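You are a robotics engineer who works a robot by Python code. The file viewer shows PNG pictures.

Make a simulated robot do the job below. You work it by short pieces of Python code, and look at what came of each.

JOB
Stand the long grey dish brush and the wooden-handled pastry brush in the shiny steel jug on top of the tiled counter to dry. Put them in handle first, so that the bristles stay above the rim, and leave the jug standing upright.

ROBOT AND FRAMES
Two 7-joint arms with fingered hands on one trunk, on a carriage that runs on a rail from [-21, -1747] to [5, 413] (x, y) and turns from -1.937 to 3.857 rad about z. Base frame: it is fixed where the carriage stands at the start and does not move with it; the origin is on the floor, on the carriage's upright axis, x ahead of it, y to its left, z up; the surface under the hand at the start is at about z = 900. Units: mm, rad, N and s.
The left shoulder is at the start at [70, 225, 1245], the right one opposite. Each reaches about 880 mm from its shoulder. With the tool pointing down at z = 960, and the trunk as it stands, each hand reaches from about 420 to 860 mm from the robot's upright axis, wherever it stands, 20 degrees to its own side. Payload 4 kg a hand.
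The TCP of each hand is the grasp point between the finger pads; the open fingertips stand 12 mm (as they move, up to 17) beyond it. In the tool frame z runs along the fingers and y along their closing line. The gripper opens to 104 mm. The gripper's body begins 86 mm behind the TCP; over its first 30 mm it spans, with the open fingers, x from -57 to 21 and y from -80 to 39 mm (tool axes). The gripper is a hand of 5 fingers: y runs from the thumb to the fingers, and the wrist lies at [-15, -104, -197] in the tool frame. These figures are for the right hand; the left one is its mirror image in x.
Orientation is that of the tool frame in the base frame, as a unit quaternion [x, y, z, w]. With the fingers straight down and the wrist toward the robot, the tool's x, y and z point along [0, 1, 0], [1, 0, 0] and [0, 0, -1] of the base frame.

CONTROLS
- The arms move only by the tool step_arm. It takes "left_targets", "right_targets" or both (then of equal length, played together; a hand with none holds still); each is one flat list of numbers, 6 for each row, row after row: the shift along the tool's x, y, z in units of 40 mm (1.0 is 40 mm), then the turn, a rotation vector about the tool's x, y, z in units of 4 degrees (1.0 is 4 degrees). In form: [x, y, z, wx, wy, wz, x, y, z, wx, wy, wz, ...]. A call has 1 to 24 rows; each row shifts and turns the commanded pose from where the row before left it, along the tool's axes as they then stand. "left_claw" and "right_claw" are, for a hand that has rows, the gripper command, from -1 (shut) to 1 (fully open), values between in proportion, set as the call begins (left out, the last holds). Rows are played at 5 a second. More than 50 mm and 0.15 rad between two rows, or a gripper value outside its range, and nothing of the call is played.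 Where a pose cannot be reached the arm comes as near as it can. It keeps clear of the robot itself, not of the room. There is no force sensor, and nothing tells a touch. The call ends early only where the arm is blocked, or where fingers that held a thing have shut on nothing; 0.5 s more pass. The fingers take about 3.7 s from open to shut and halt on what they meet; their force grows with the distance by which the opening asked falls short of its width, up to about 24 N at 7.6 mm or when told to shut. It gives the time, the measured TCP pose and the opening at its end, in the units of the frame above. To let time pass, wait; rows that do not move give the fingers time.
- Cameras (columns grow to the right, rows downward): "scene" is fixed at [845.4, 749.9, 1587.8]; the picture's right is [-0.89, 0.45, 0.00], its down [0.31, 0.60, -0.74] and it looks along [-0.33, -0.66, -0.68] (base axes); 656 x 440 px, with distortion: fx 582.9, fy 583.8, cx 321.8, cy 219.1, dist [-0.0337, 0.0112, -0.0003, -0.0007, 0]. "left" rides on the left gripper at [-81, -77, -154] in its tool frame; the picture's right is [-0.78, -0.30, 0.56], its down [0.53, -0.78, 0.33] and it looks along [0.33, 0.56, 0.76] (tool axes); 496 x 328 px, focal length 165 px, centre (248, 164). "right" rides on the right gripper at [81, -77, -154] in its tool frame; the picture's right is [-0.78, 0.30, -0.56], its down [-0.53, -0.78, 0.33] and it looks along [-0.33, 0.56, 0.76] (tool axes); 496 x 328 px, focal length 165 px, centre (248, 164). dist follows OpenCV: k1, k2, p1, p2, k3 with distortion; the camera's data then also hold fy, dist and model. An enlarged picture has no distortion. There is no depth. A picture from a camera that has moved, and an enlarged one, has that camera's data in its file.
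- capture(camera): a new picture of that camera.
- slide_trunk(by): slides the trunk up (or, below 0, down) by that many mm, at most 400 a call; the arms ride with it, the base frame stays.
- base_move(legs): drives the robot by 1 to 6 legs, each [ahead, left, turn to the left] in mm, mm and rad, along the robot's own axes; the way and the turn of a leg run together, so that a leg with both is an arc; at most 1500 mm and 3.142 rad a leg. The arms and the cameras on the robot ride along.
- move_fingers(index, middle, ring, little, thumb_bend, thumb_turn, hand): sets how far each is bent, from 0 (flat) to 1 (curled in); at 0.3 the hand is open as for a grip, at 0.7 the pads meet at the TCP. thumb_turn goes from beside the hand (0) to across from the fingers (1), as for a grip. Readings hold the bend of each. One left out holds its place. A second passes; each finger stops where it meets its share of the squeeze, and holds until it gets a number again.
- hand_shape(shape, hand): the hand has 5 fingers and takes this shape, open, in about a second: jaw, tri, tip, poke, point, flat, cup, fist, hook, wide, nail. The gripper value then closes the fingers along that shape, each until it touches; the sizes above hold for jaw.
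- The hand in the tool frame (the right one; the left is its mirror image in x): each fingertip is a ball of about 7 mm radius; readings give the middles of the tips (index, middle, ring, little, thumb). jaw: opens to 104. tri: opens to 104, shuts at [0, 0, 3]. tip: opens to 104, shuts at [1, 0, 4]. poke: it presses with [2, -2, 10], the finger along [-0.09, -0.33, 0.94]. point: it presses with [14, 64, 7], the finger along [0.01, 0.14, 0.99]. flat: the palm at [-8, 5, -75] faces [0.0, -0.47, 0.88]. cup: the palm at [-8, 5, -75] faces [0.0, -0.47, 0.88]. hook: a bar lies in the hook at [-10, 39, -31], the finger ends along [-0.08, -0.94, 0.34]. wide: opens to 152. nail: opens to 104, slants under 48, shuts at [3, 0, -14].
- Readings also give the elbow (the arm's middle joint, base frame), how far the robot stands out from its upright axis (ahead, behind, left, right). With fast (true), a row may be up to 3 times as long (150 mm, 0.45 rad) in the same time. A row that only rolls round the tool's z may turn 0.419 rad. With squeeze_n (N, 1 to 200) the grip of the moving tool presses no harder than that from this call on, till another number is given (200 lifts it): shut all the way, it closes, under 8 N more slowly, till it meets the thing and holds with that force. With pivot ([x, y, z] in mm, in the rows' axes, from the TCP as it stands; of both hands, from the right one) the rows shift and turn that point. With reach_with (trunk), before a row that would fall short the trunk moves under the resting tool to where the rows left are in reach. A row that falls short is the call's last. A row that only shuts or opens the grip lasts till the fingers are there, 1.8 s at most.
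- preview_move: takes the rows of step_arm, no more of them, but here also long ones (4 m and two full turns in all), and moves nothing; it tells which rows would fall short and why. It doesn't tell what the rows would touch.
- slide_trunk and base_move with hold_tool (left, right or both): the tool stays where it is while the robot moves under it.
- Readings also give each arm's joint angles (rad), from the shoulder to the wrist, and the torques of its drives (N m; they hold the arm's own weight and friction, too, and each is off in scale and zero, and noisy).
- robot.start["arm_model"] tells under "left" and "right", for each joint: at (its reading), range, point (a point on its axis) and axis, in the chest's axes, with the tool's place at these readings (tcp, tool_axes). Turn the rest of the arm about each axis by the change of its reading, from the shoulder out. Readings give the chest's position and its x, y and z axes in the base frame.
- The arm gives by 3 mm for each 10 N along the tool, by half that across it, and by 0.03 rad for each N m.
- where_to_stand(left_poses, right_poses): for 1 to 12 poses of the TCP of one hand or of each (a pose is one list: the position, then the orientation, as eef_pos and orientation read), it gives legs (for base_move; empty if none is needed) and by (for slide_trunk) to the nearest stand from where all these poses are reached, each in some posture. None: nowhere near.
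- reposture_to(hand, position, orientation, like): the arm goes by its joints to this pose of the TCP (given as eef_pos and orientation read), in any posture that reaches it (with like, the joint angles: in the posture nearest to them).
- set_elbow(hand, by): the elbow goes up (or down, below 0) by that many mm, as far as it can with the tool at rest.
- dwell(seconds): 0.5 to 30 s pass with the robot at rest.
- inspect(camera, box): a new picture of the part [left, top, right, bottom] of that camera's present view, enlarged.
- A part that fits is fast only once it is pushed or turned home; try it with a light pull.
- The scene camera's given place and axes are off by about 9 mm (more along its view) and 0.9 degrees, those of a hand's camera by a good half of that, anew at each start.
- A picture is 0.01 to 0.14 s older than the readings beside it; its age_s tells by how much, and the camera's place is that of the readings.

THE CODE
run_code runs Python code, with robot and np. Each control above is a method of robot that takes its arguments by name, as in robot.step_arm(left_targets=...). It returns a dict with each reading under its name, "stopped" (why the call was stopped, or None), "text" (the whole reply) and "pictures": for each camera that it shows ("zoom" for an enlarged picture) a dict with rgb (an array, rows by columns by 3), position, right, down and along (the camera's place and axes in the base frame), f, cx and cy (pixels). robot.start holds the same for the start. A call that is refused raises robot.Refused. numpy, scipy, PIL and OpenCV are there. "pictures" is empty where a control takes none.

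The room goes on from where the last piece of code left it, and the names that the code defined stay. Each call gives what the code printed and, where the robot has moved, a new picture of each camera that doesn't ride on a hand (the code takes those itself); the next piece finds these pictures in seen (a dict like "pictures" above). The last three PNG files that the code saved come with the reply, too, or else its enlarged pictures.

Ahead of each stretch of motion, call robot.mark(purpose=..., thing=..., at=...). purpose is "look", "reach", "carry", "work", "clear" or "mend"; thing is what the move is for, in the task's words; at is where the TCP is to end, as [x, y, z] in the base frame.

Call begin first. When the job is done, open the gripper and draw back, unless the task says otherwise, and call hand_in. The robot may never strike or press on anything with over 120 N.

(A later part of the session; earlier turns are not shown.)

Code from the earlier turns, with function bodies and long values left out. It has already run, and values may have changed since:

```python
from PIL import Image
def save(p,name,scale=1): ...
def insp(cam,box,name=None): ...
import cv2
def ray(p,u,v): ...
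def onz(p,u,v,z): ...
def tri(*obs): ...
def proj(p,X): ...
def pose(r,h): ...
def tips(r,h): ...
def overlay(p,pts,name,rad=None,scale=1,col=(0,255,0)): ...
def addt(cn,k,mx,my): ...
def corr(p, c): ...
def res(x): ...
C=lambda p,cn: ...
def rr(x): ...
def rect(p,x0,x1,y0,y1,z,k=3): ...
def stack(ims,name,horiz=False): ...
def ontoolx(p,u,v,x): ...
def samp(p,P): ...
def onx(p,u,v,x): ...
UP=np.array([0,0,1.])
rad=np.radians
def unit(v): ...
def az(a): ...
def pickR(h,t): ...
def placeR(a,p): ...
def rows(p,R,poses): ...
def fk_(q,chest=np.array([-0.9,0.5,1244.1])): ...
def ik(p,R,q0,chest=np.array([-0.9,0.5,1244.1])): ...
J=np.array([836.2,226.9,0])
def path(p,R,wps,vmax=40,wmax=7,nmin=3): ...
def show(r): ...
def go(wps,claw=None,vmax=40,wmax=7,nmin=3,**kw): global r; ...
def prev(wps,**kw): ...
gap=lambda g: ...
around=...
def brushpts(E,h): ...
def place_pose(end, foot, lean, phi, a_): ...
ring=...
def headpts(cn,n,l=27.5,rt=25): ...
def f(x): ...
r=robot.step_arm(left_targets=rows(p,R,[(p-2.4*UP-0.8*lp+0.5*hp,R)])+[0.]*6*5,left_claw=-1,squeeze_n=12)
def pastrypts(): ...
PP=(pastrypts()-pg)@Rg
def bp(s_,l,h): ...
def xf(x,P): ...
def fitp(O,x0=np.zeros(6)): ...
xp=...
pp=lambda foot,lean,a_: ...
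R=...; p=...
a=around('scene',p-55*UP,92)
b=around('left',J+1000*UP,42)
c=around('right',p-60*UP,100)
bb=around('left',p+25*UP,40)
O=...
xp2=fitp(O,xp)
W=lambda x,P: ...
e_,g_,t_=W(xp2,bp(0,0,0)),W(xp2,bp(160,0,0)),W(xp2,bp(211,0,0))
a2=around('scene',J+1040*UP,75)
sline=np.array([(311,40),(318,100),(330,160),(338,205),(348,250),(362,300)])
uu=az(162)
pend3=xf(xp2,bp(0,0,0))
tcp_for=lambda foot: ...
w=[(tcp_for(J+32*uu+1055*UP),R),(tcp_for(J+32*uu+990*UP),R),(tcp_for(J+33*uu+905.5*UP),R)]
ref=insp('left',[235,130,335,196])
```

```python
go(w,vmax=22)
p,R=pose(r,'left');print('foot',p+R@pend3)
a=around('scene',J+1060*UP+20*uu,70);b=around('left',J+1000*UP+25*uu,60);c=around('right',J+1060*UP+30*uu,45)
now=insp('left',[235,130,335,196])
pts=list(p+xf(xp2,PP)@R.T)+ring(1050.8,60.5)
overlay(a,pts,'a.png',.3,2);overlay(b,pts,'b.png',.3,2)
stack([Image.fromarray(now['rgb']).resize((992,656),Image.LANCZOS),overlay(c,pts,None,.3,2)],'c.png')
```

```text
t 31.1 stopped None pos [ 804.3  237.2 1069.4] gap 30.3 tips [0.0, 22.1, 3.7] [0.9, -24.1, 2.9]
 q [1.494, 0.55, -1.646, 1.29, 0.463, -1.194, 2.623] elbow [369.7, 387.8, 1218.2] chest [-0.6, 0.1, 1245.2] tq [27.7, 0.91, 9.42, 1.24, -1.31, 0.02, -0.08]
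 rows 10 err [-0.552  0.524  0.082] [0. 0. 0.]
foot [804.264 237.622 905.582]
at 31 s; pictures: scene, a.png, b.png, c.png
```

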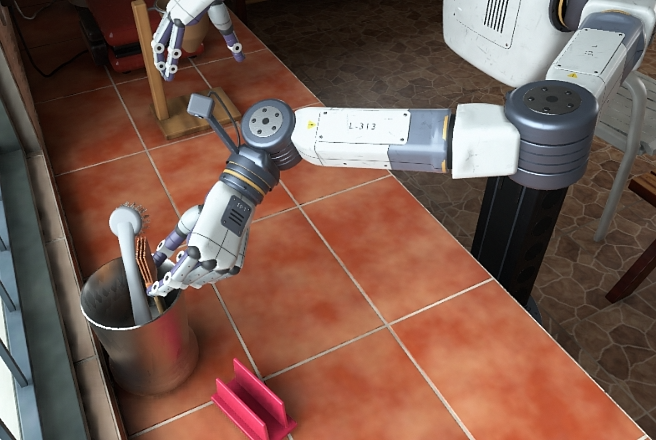

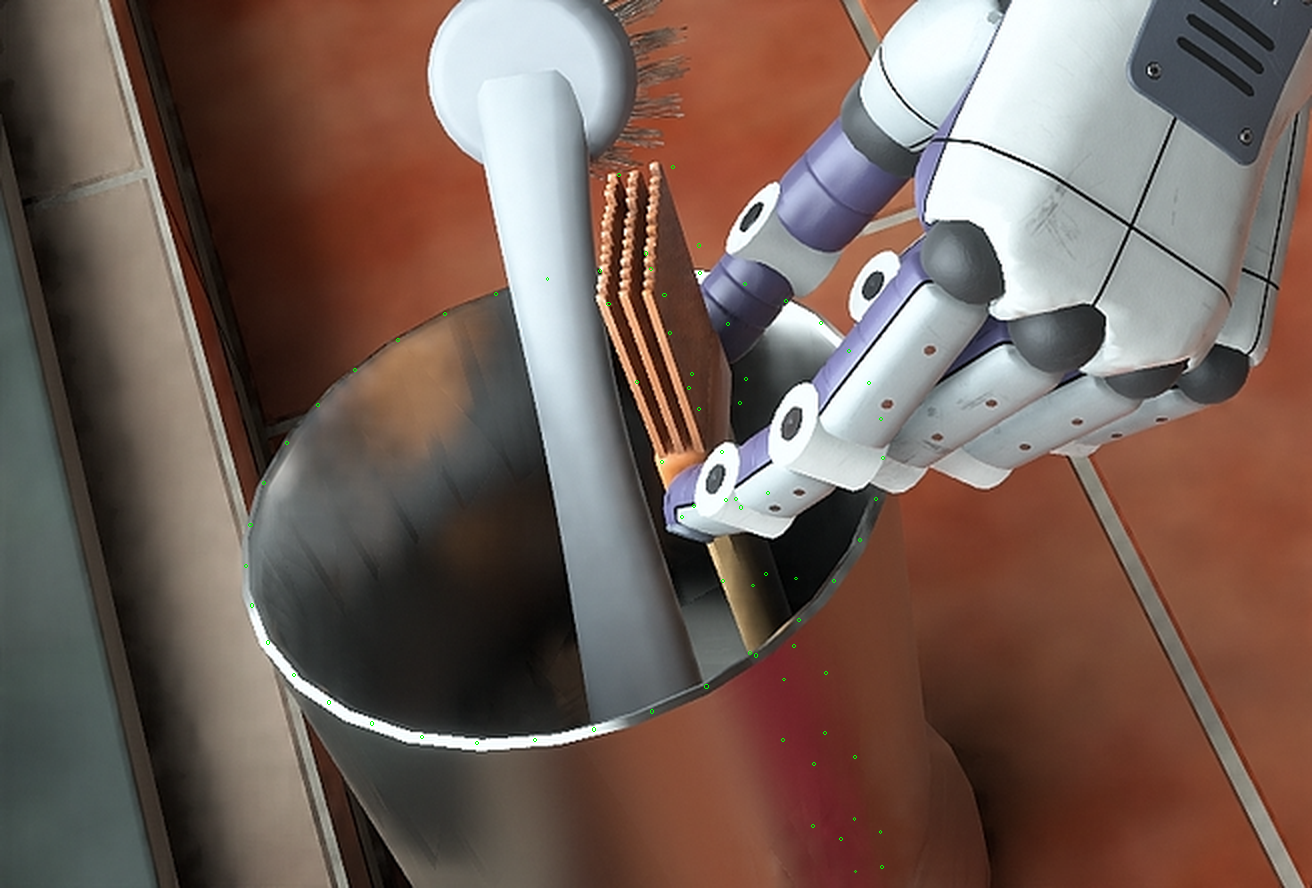

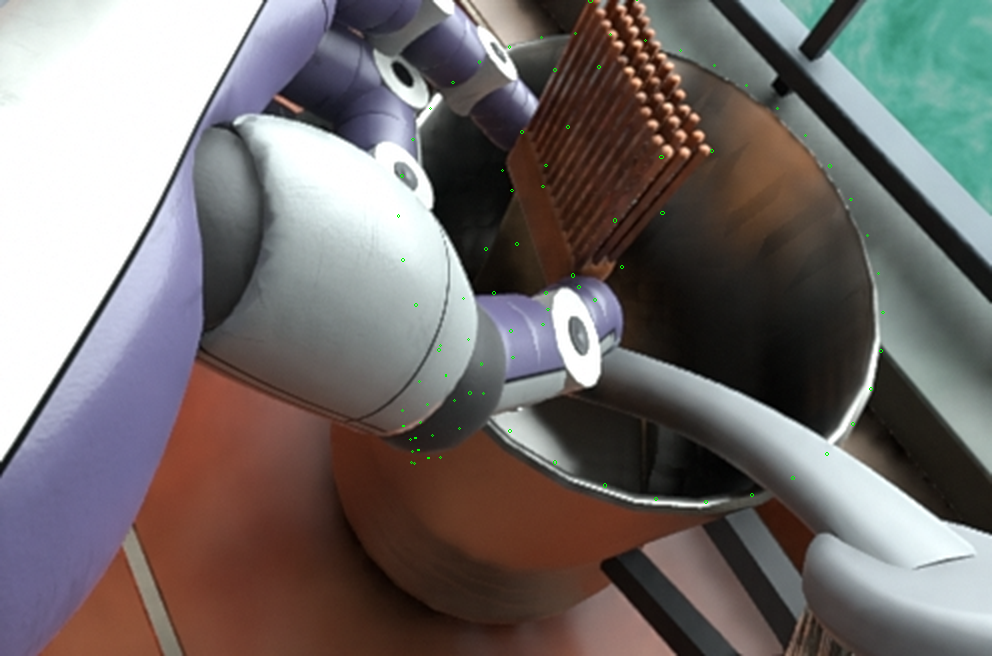

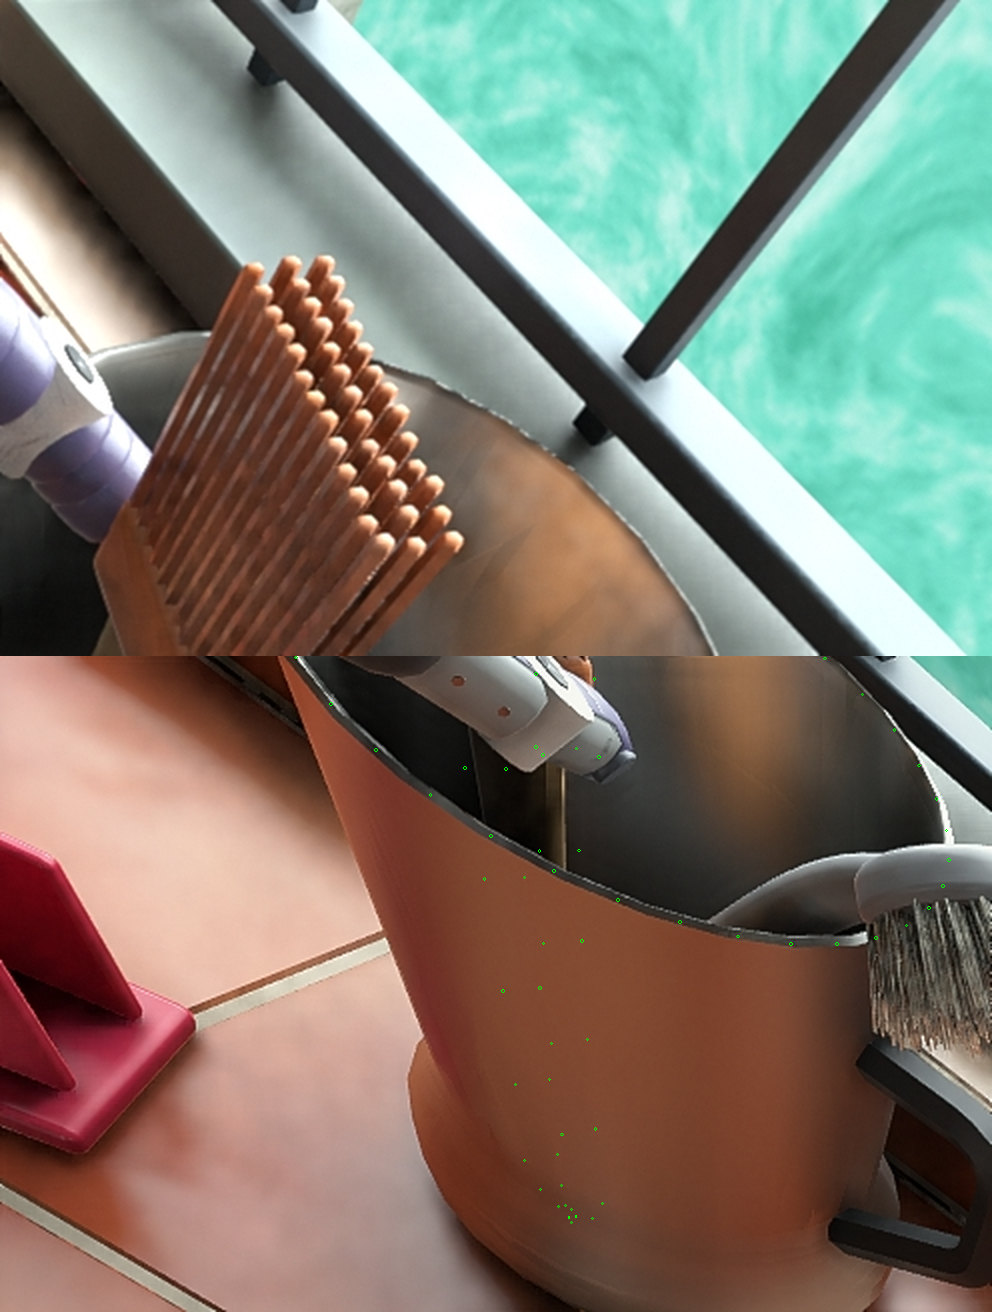

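```python
r=robot.step_arm(left_targets=rows(p,R,[(p-2*UP,R),(p-4*UP,R)]));show(r)
p,R=pose(r,'left');print('foot',p+R@pend3)
now=insp('left',[235,130,335,196]);save(now,'a.png',2)
```

```text
t 31.7 stopped None pos [ 803.7  236.5 1067.5] gap 30.3 tips [0.0, 22.1, 3.7] [0.9, -24.1, 2.9]
 q [1.491, 0.552, -1.646, 1.293, 0.459, -1.194, 2.625] elbow [368.7, 385.6, 1218.4] chest [-0.6, 0.1, 1245.2] tq [28.2, 0.67, 9.3, 1.3, -1.33, -0.11, -0.08]
foot [803.664 236.922 903.682]
at 32 s; pictures: scene, a.png
```

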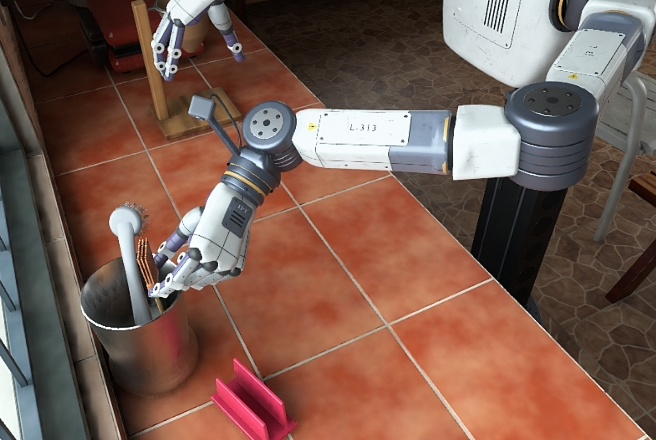

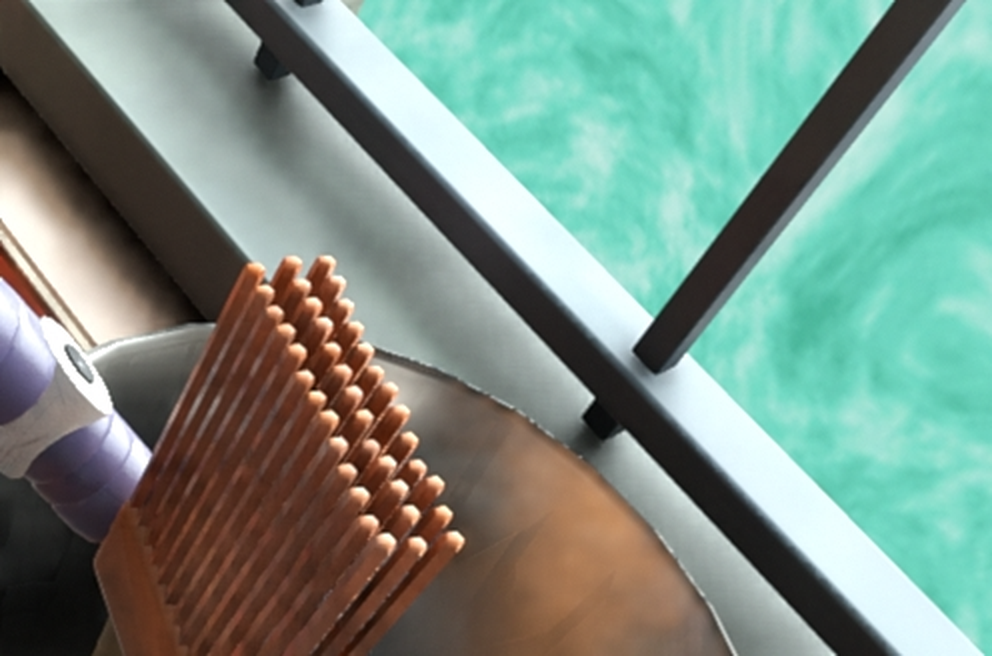

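```python
r=robot.step_arm(left_targets=rows(p,R,[(p-1.7*UP,R),(p-3.2*UP,R)]));show(r)
p,R=pose(r,'left');print('foot',p+R@pend3)
now=insp('left',[235,130,335,196]);save(now,'a.png',2)
a=around('scene',J+1060*UP+30*uu,50);overlay(a,list(p+xf(xp2,PP)@R.T)+ring(1050.8,60.5),'b.png',.3,2)
```

```text
t 32.5 stopped None pos [ 801.6  237.4 1064.2] gap 30.3 tips [0.0, 22.1, 3.7] [0.9, -24.1, 2.9]
 q [1.484, 0.55, -1.646, 1.293, 0.452, -1.192, 2.63] elbow [369.0, 385.4, 1215.3] chest [-0.7, 0.1, 1245.2] tq [28.24, -0.52, 9.42, 0.63, -1.33, 0.01, -0.09]
foot [801.564 237.822 900.382]
at 33 s; pictures: scene, a.png, b.png
```

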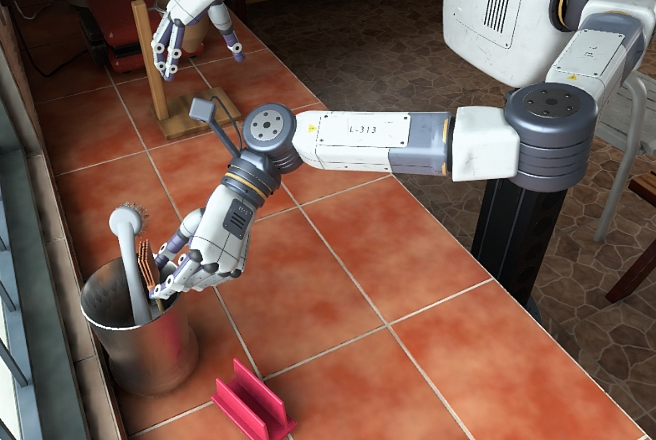

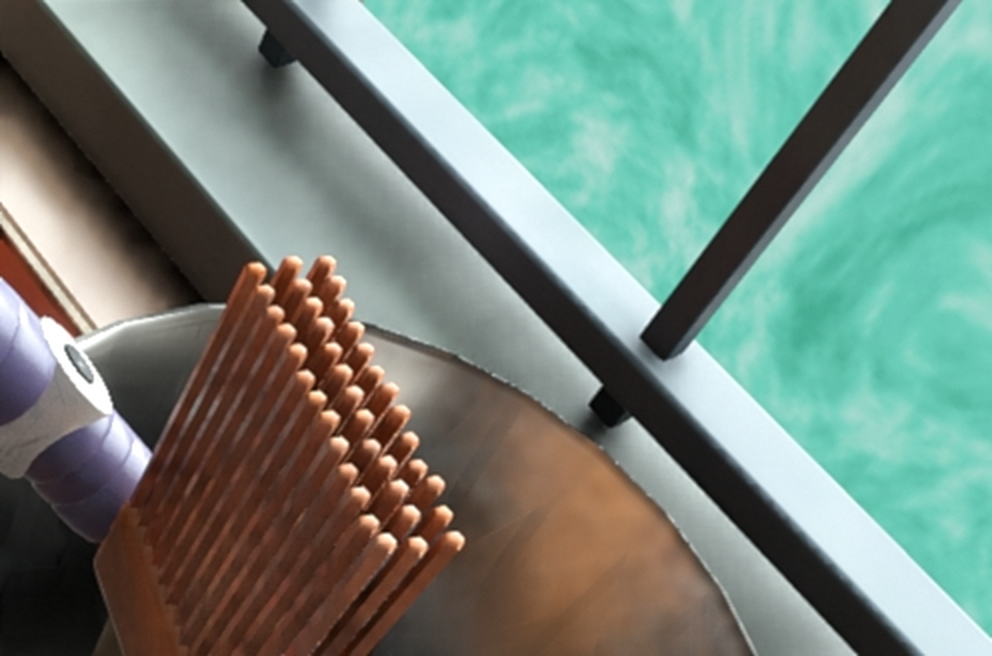

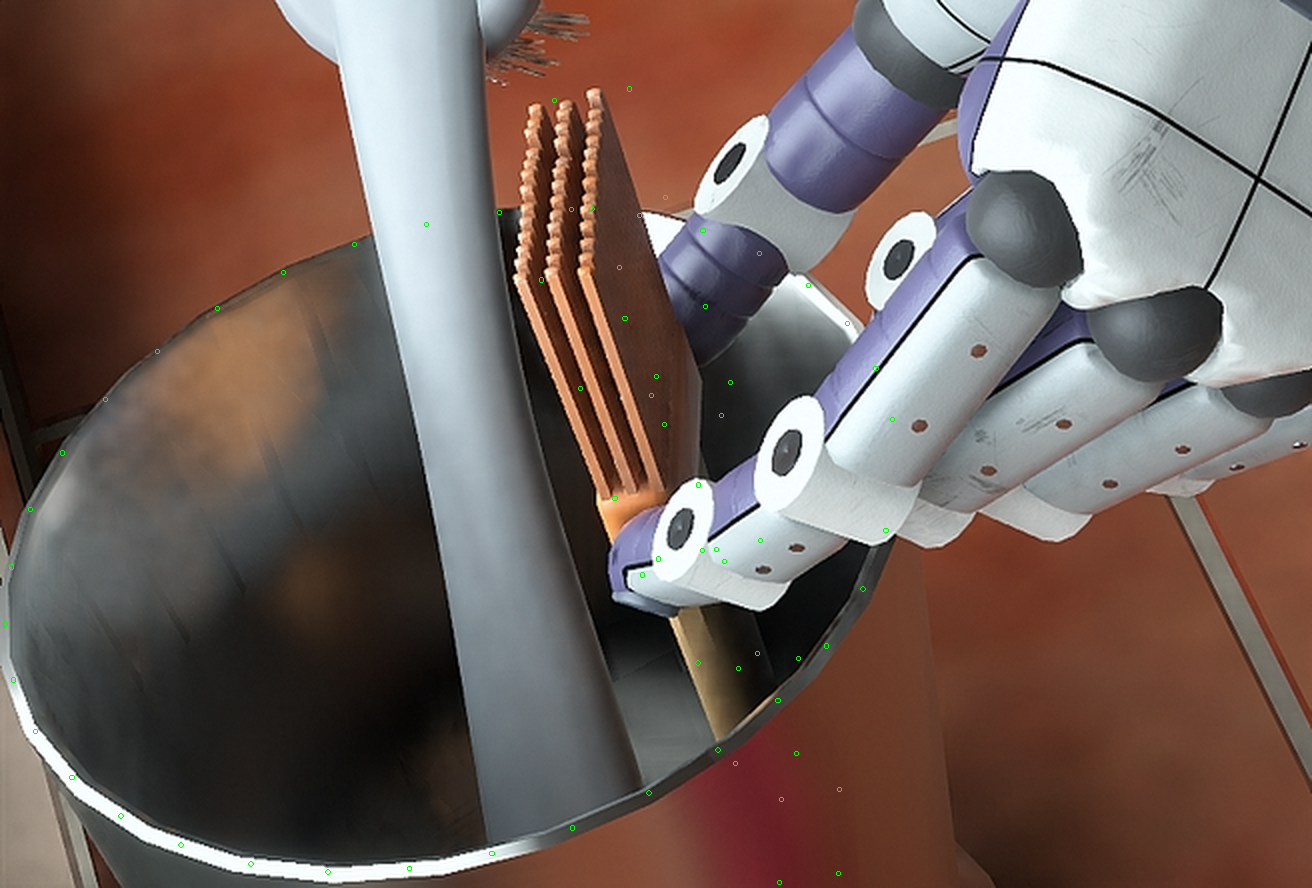

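```python
def shift(A,B,boxes=((130,160,165,200),(165,230,210,270),(58,265,85,320))):
    g=lambda p:cv2.GaussianBlur(p['rgb'].astype(np.float32).mean(2),(0,0),.8)
    A,B=g(A),g(B);o=[]
    for x0,y0,x1,y1 in boxes:
        Wm=np.array([[1,0,x0],[0,1,y0]],np.float32)
        try: cc,Wm=cv2.findTransformECC(A[y0:y1,x0:x1].copy(),B,Wm,cv2.MOTION_TRANSLATION,(3,100,1e-6),None,1);o.append((round(cc,2),(Wm[:,2]-[x0,y0]).round(2)))
        except Exception as e:o.append(None)
    return o
print(shift(ref,now),'px per mm',now['f']/150)
nowc=C(now,'left')
for n,o in dict(a=((a,586/2,273/2),(nowc,256/2,270/2)),b=((a,520/2,281/2),(nowc,326/2,263/2)),c=((a,595/2,94/2),(nowc,384/2,543/2)),d=((a,536/2,110/2),(nowc,456/2,540/2))).items():
    X,e=tri(*o);print(X,e,'radial',((X-J)@uu).round(1),'lat',((X-J)@az(72)).round(1))
b=around('left',J+1030*UP,60);overlay(b,ring(1050.8,60.5),'b.png',.3,2)
print(robot.preview_move(left_targets=[0.]*6)['text']);print(tips(r,'left').round(1))
```

```text
[(0.99, array([-0.05,  0.04])), (0.99, array([-0.11,  0.03])), None] px per mm 5.442666666666667
[ 810.8  251.2 1110.2] [1.1, 1.1] radial 31.7 lat 15.3
[ 818.7  248.9 1110.4] [1.2, 1.2] radial 23.4 lat 15.5
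[ 800.7  219.4 1110.6] [1.2, 1.2] radial 31.4 lat -18.1
[ 808.6  216.9 1109.1] [1.1, 1.1] radial 23.2 lat -18.0
every row is in reach
left fingertips at the last pose, as now bent (base frame): [[813.0, 256.0, 1063.0], [754.0, 248.0, 1095.0], [738.0, 253.0, 1086.0], [727.0, 254.0, 1079.0], [797.0, 213.0, 1062.0]]
[[ 811.   257.6 1062.3]
 [ 752.2  250.  1093.9]
 [ 736.3  253.1 1084.7]
 [ 724.9  255.  1078.4]
 [ 796.   213.9 1061.3]]
at 33 s; pictures: scene, b.png
```

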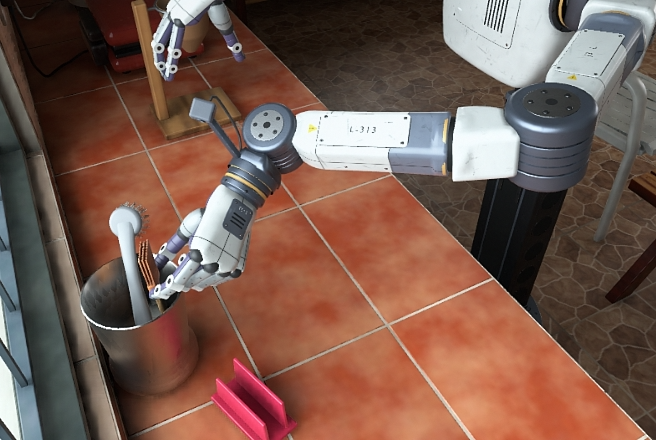

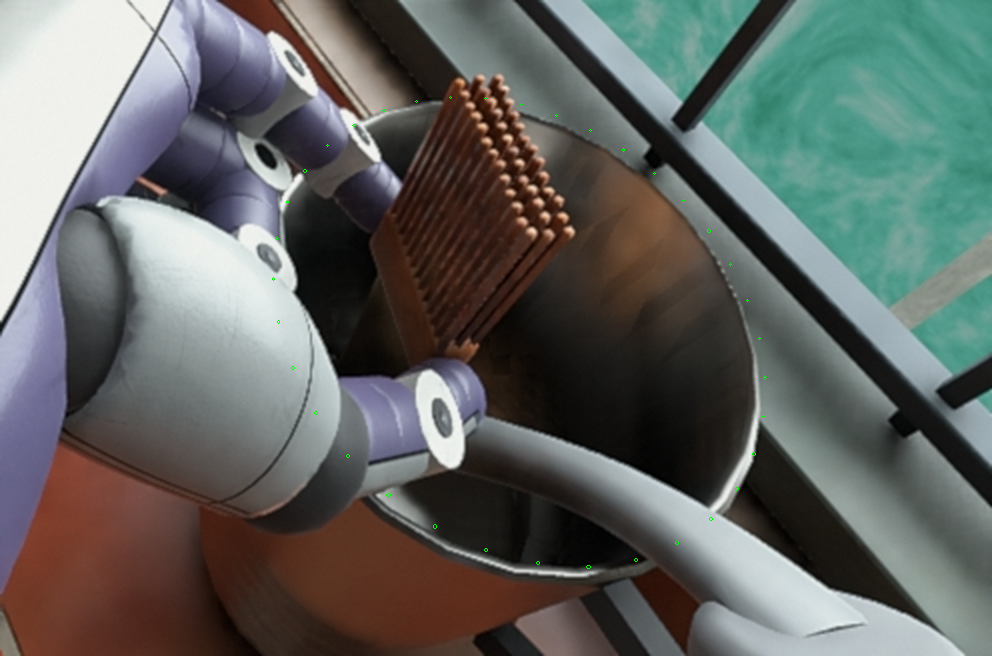

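```python
r=robot.step_arm(left_targets=rows(p,R,[(p-1.2*UP-0.8*uu,R),(p-2.3*UP-1.0*uu,R)]));show(r)
p,R=pose(r,'left');print('foot',p+R@pend3)
now=insp('left',[235,130,335,196]);save(now,'a.png',2);print(shift(ref,now))
a=around('scene',J+1060*UP+30*uu,50);overlay(a,ring(1050.8,60.5),'b.png',.3,2)
```

```text
t 33.3 stopped None pos [ 804.   235.6 1062.9] gap 30.3 tips [0.0, 22.1, 3.7] [0.9, -24.1, 2.9]
 q [1.492, 0.545, -1.672, 1.288, 0.459, -1.183, 2.649] elbow [369.3, 384.0, 1220.0] chest [-0.9, 0.4, 1246.8] tq [28.35, -0.48, 9.13, 0.36, -1.13, -0.02, -0.08]
foot [804.35  235.665 899.081]
[(0.99, array([ 0.37, -0.38])), (0.99, array([ 0.59, -0.57])), None]
at 33 s; pictures: scene, a.png, b.png
```

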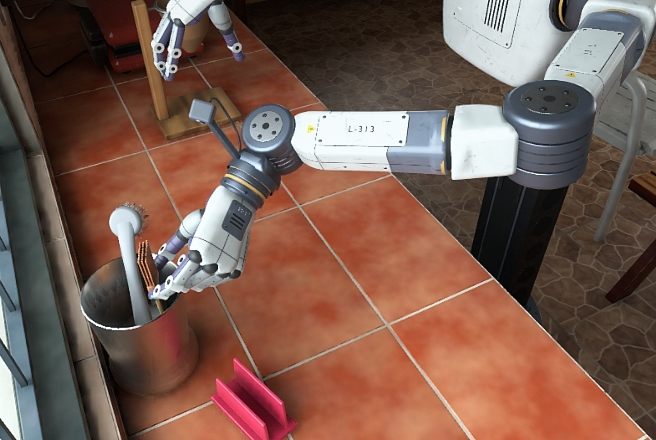

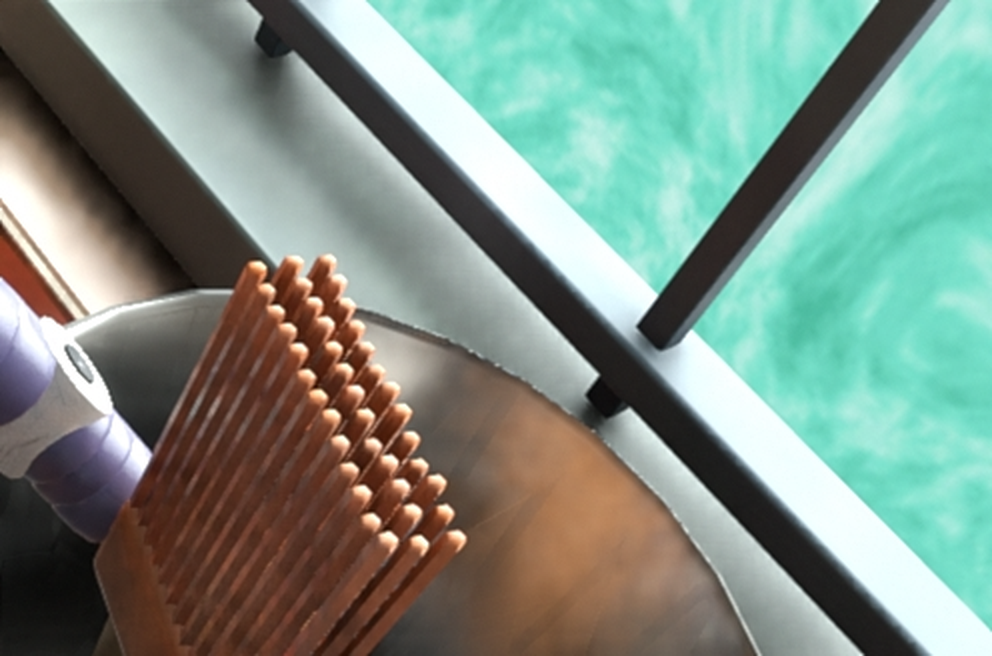

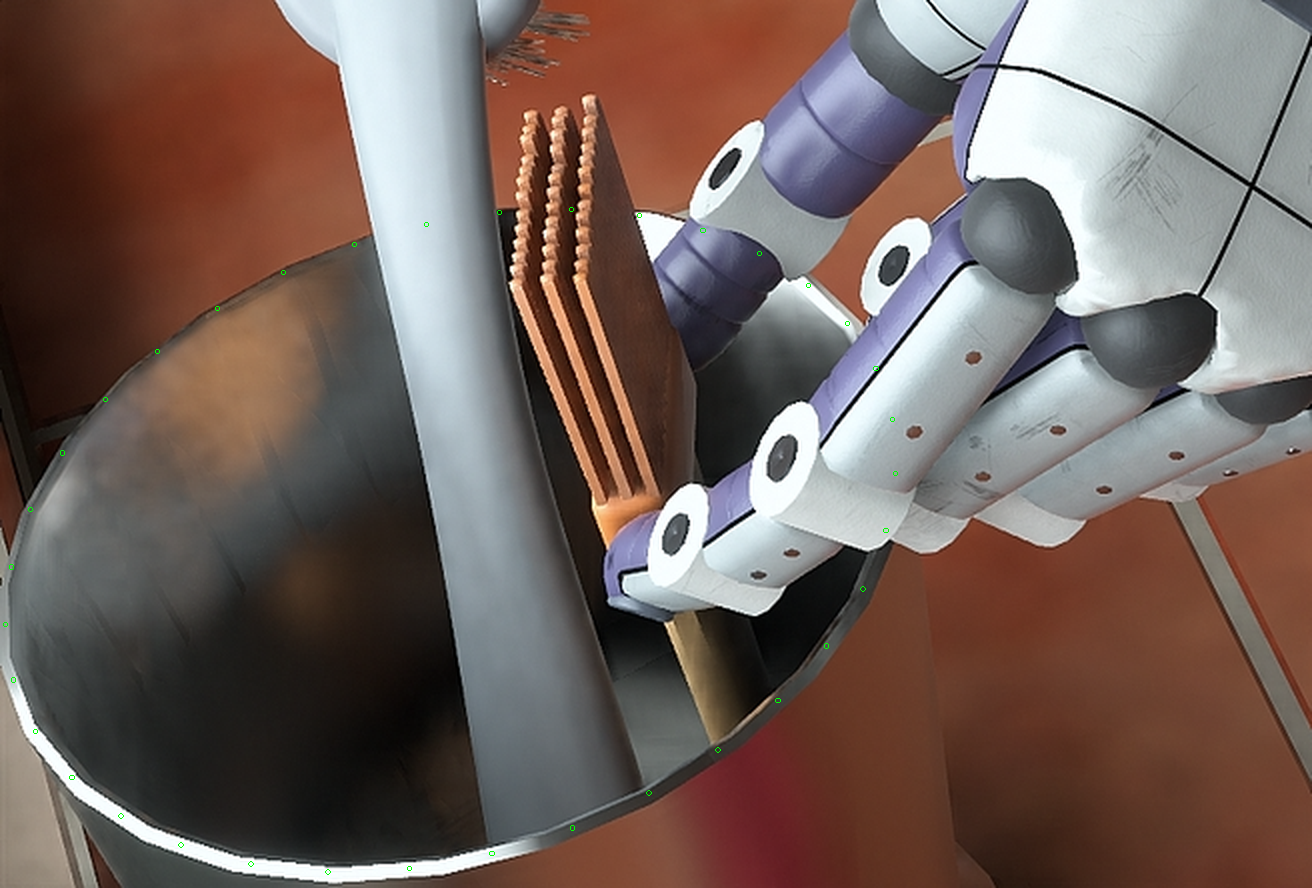

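```python
w=[(p+d*uu-h*UP,R) for d,h in [(1.5,.8),(5,1.0),(9.5,1.2),(13.5,1.4),(16,1.6)]]
robot.mark(purpose='carry',thing='wooden-handled pastry brush',at=[float(v) for v in w[-1][0].round()])
r=robot.step_arm(left_targets=rows(p,R,w));show(r)
p,R=pose(r,'left')
now=insp('left',[235,130,335,196]);save(now,'a.png',2)
a=around('scene',J+1060*UP+30*uu,50);overlay(a,ring(1050.8,60.5),'b.png',.3,2)
c=around('right',J+1060*UP+45*uu,30);overlay(c,ring(1050.8,60.5),'c.png',.3,2)
```

```text
t 34.6 stopped None pos [ 790.5  240.8 1062. ] gap 30.3 tips [0.0, 22.1, 3.7] [0.5, -23.9, 2.6]
 q [1.487, 0.586, -1.669, 1.361, 0.445, -1.213, 2.667] elbow [359.0, 399.6, 1217.0] chest [-1.1, 0.2, 1246.7] tq [25.81, 0.63, 8.83, 1.31, -0.94, -0.2, -0.18]
at 35 s; pictures: scene, a.png, b.png, c.png
```

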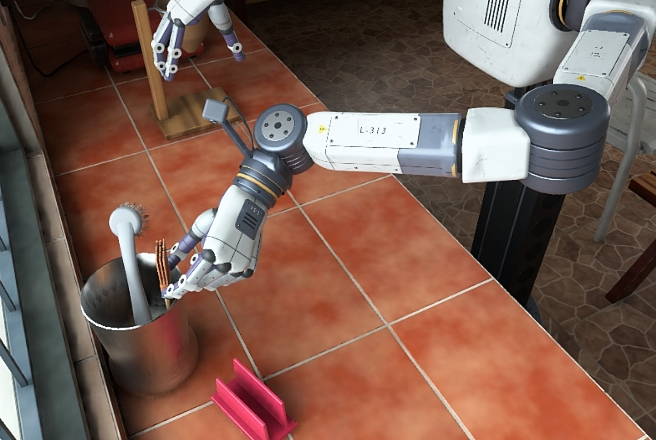

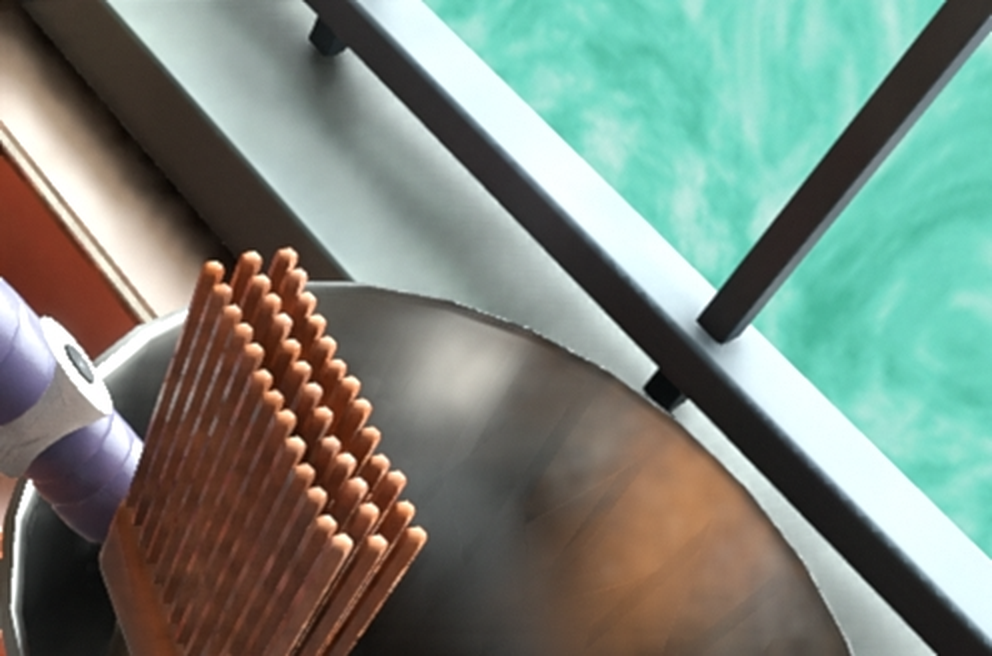

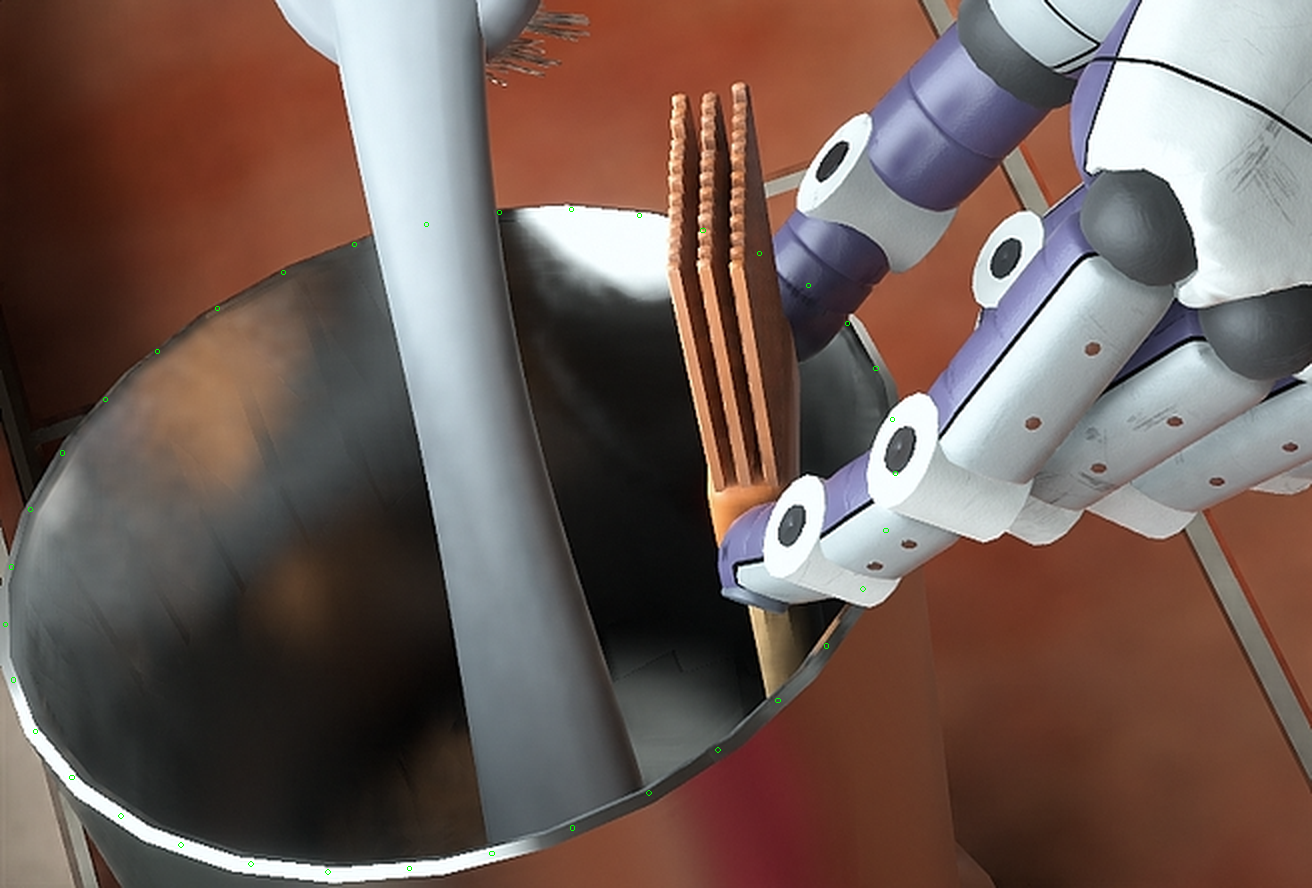

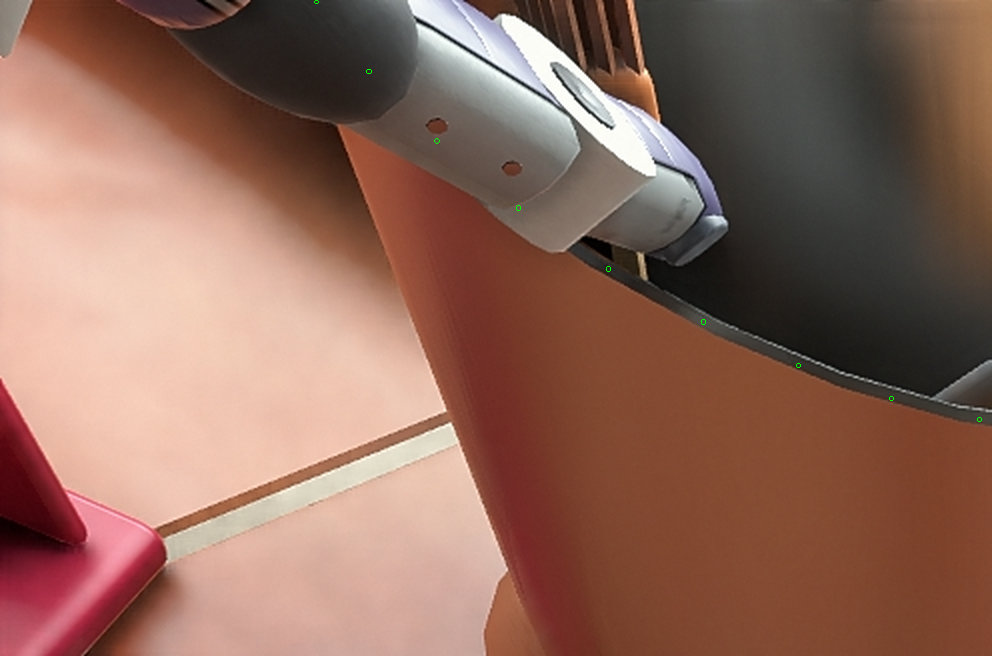

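```python
nowc=C(now,'left')
def bfit(cam,uvs,x0):
    O=[(cam,u/2,v/2,bp(208.5,l,h)) for (u,v),(l,h) in zip(uvs,[(16.7,4.1),(16.7,-4.1),(-16.7,4.1),(-16.7,-4.1)])]
    return O
O=bfit(nowc,[(213,269),(287,256),(342,545),(416,536)],xp2)+bfit(a,[(738,265),(674,272),(740,89),(680,100)],xp2)
O+=[(a,744/2,488/2,bp(168,17,0))]
xp3=fitp(O,xp2)
for s_ in (0,150,168,209):
    X=W(xp3,bp(s_,0,0));print(s_,X.round(1),'radial',((X-J)@uu).round(1),'lat',((X-J)@az(72)).round(1))
for X in tips(r,'left')[[0,4]]: print(X,np.linalg.norm((X-J)[:2]))
```

```text
[-0.858  0.351 -0.779 -0.76  -6.569 -0.4  ] [0.762 0.645 0.523 1.016 0.779 0.657 1.235 0.507 0.586]
0 [808.7 238.  900.1] radial 29.6 lat 2.1
150 [ 796.7  239.1 1049.6] radial 41.3 lat -0.6
168 [ 795.2  239.2 1067.5] radial 42.7 lat -1.0
209 [ 792.   239.5 1108.4] radial 46.0 lat -1.7
[ 799.953  261.027 1060.097] 49.78445427911505
[ 784.954  217.527 1059.586] 52.09576587053866
at 35 s; pictures: none, as the robot has not moved
```

```python
Pc=np.array([670,262,1160.])
robot.mark(purpose='clear',thing='wooden-handled pastry brush',at=[float(v) for v in Pc])
r=robot.step_arm(left_targets=[0.]*6,left_claw=gap(44));show(r)
p,R=pose(r,'left')
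now=around('left',J+1060*UP+30*uu,60);save(now,'a.png',2)
a=around('scene',J+1060*UP+30*uu,50);overlay(a,ring(1050.8,60.5),'b.png',.3,2)
c=around('right',J+1060*UP+45*uu,30);overlay(c,ring(1050.8,60.5),'c.png',.3,2)
```

```text
t 36.0 stopped None pos [ 789.6  239.7 1060.2] gap 42.4 tips [-0.7, 29.0, 3.4] [-0.7, -30.1, 3.3]
 q [1.487, 0.586, -1.669, 1.361, 0.445, -1.213, 2.665] elbow [359.0, 399.6, 1217.0] chest [-0.9, 0.3, 1246.6] tq [27.82, -0.07, 9.36, 1.08, -1.16, -0.13, -0.15]
at 36 s; pictures: scene, a.png, b.png, c.png
```

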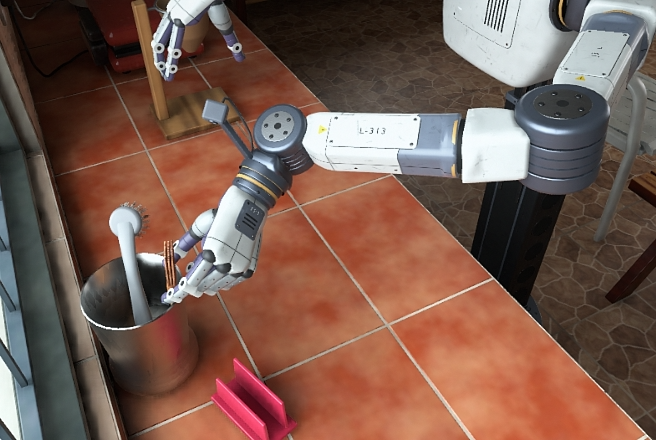

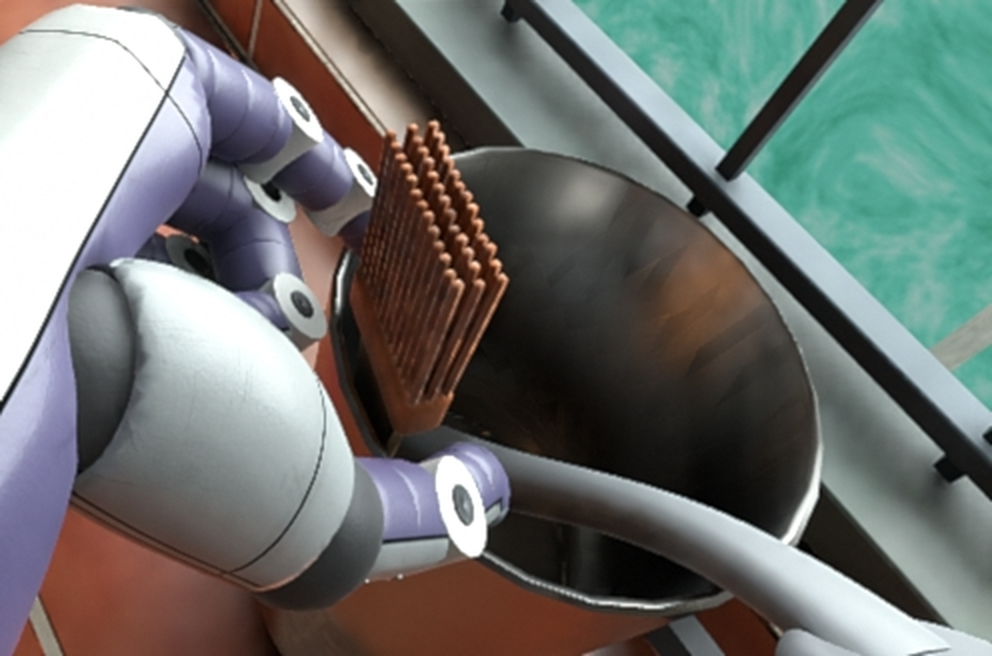

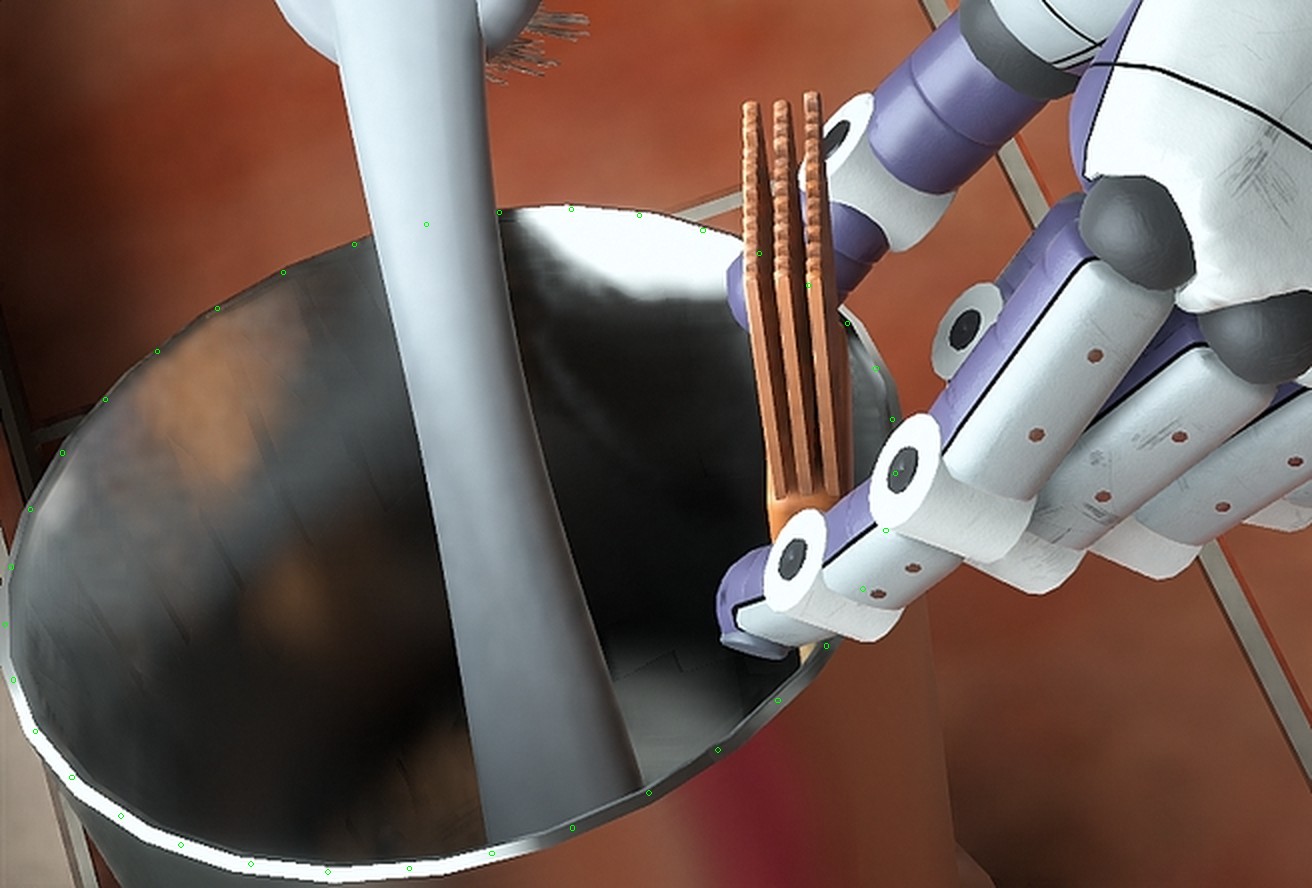

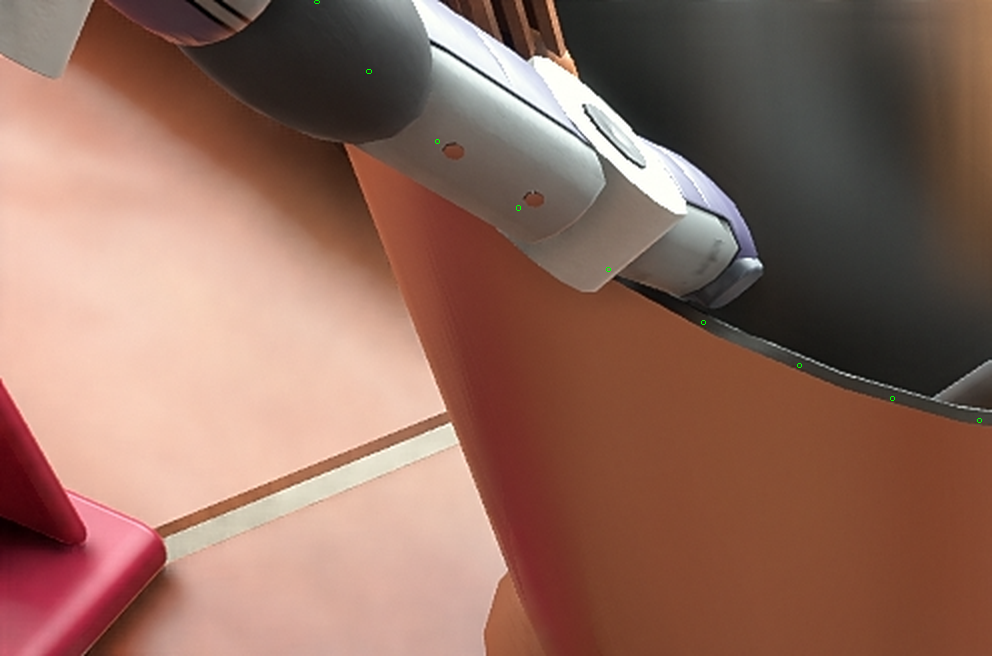

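```python
dirb=unit(uu*np.cos(rad(42))+UP*np.sin(rad(42)))
ds=[6,16,32,54,82,112,138,156,165]
w=[(p+d*dirb+(1.5*UP),R) for d in ds]
print(robot.preview_move(left_targets=rows(p,R,w))['text'])
robot.mark(purpose='clear',thing='wooden-handled pastry brush',at=[float(v) for v in w[-1][0].round()])
r=robot.step_arm(left_targets=rows(p,R,w),left_claw=1);show(r)
p,R=pose(r,'left')
a=around('scene',J+1050*UP+15*az(-130),90);save(a,'a.png',2)
b=around('left',J+1050*UP+40*az(-150),60);save(b,'b.png',2)
c=around('right',J+1040*UP+30*az(-150),60);save(c,'c.png',2)
```

```text
every row is in reach
left fingertips at the last pose, as now bent (base frame): [[685.0, 306.0, 1171.0], [630.0, 289.0, 1196.0], [613.0, 292.0, 1189.0], [601.0, 294.0, 1185.0], [666.0, 250.0, 1171.0]]
t 38.2 stopped None pos [ 672.3  279.7 1173.1] gap 96.6 tips [-0.5, 57.7, 2.0] [-0.2, -59.5, 0.7]
 q [1.672, 0.918, -1.588, 1.904, 0.592, -1.485, 2.592] elbow [291.3, 481.0, 1264.6] chest [-1.1, 0.4, 1246.3] tq [21.46, -1.82, 10.24, 0.43, -1.15, -0.1, -0.17]
at 39 s; pictures: scene, a.png, b.png, c.png
```

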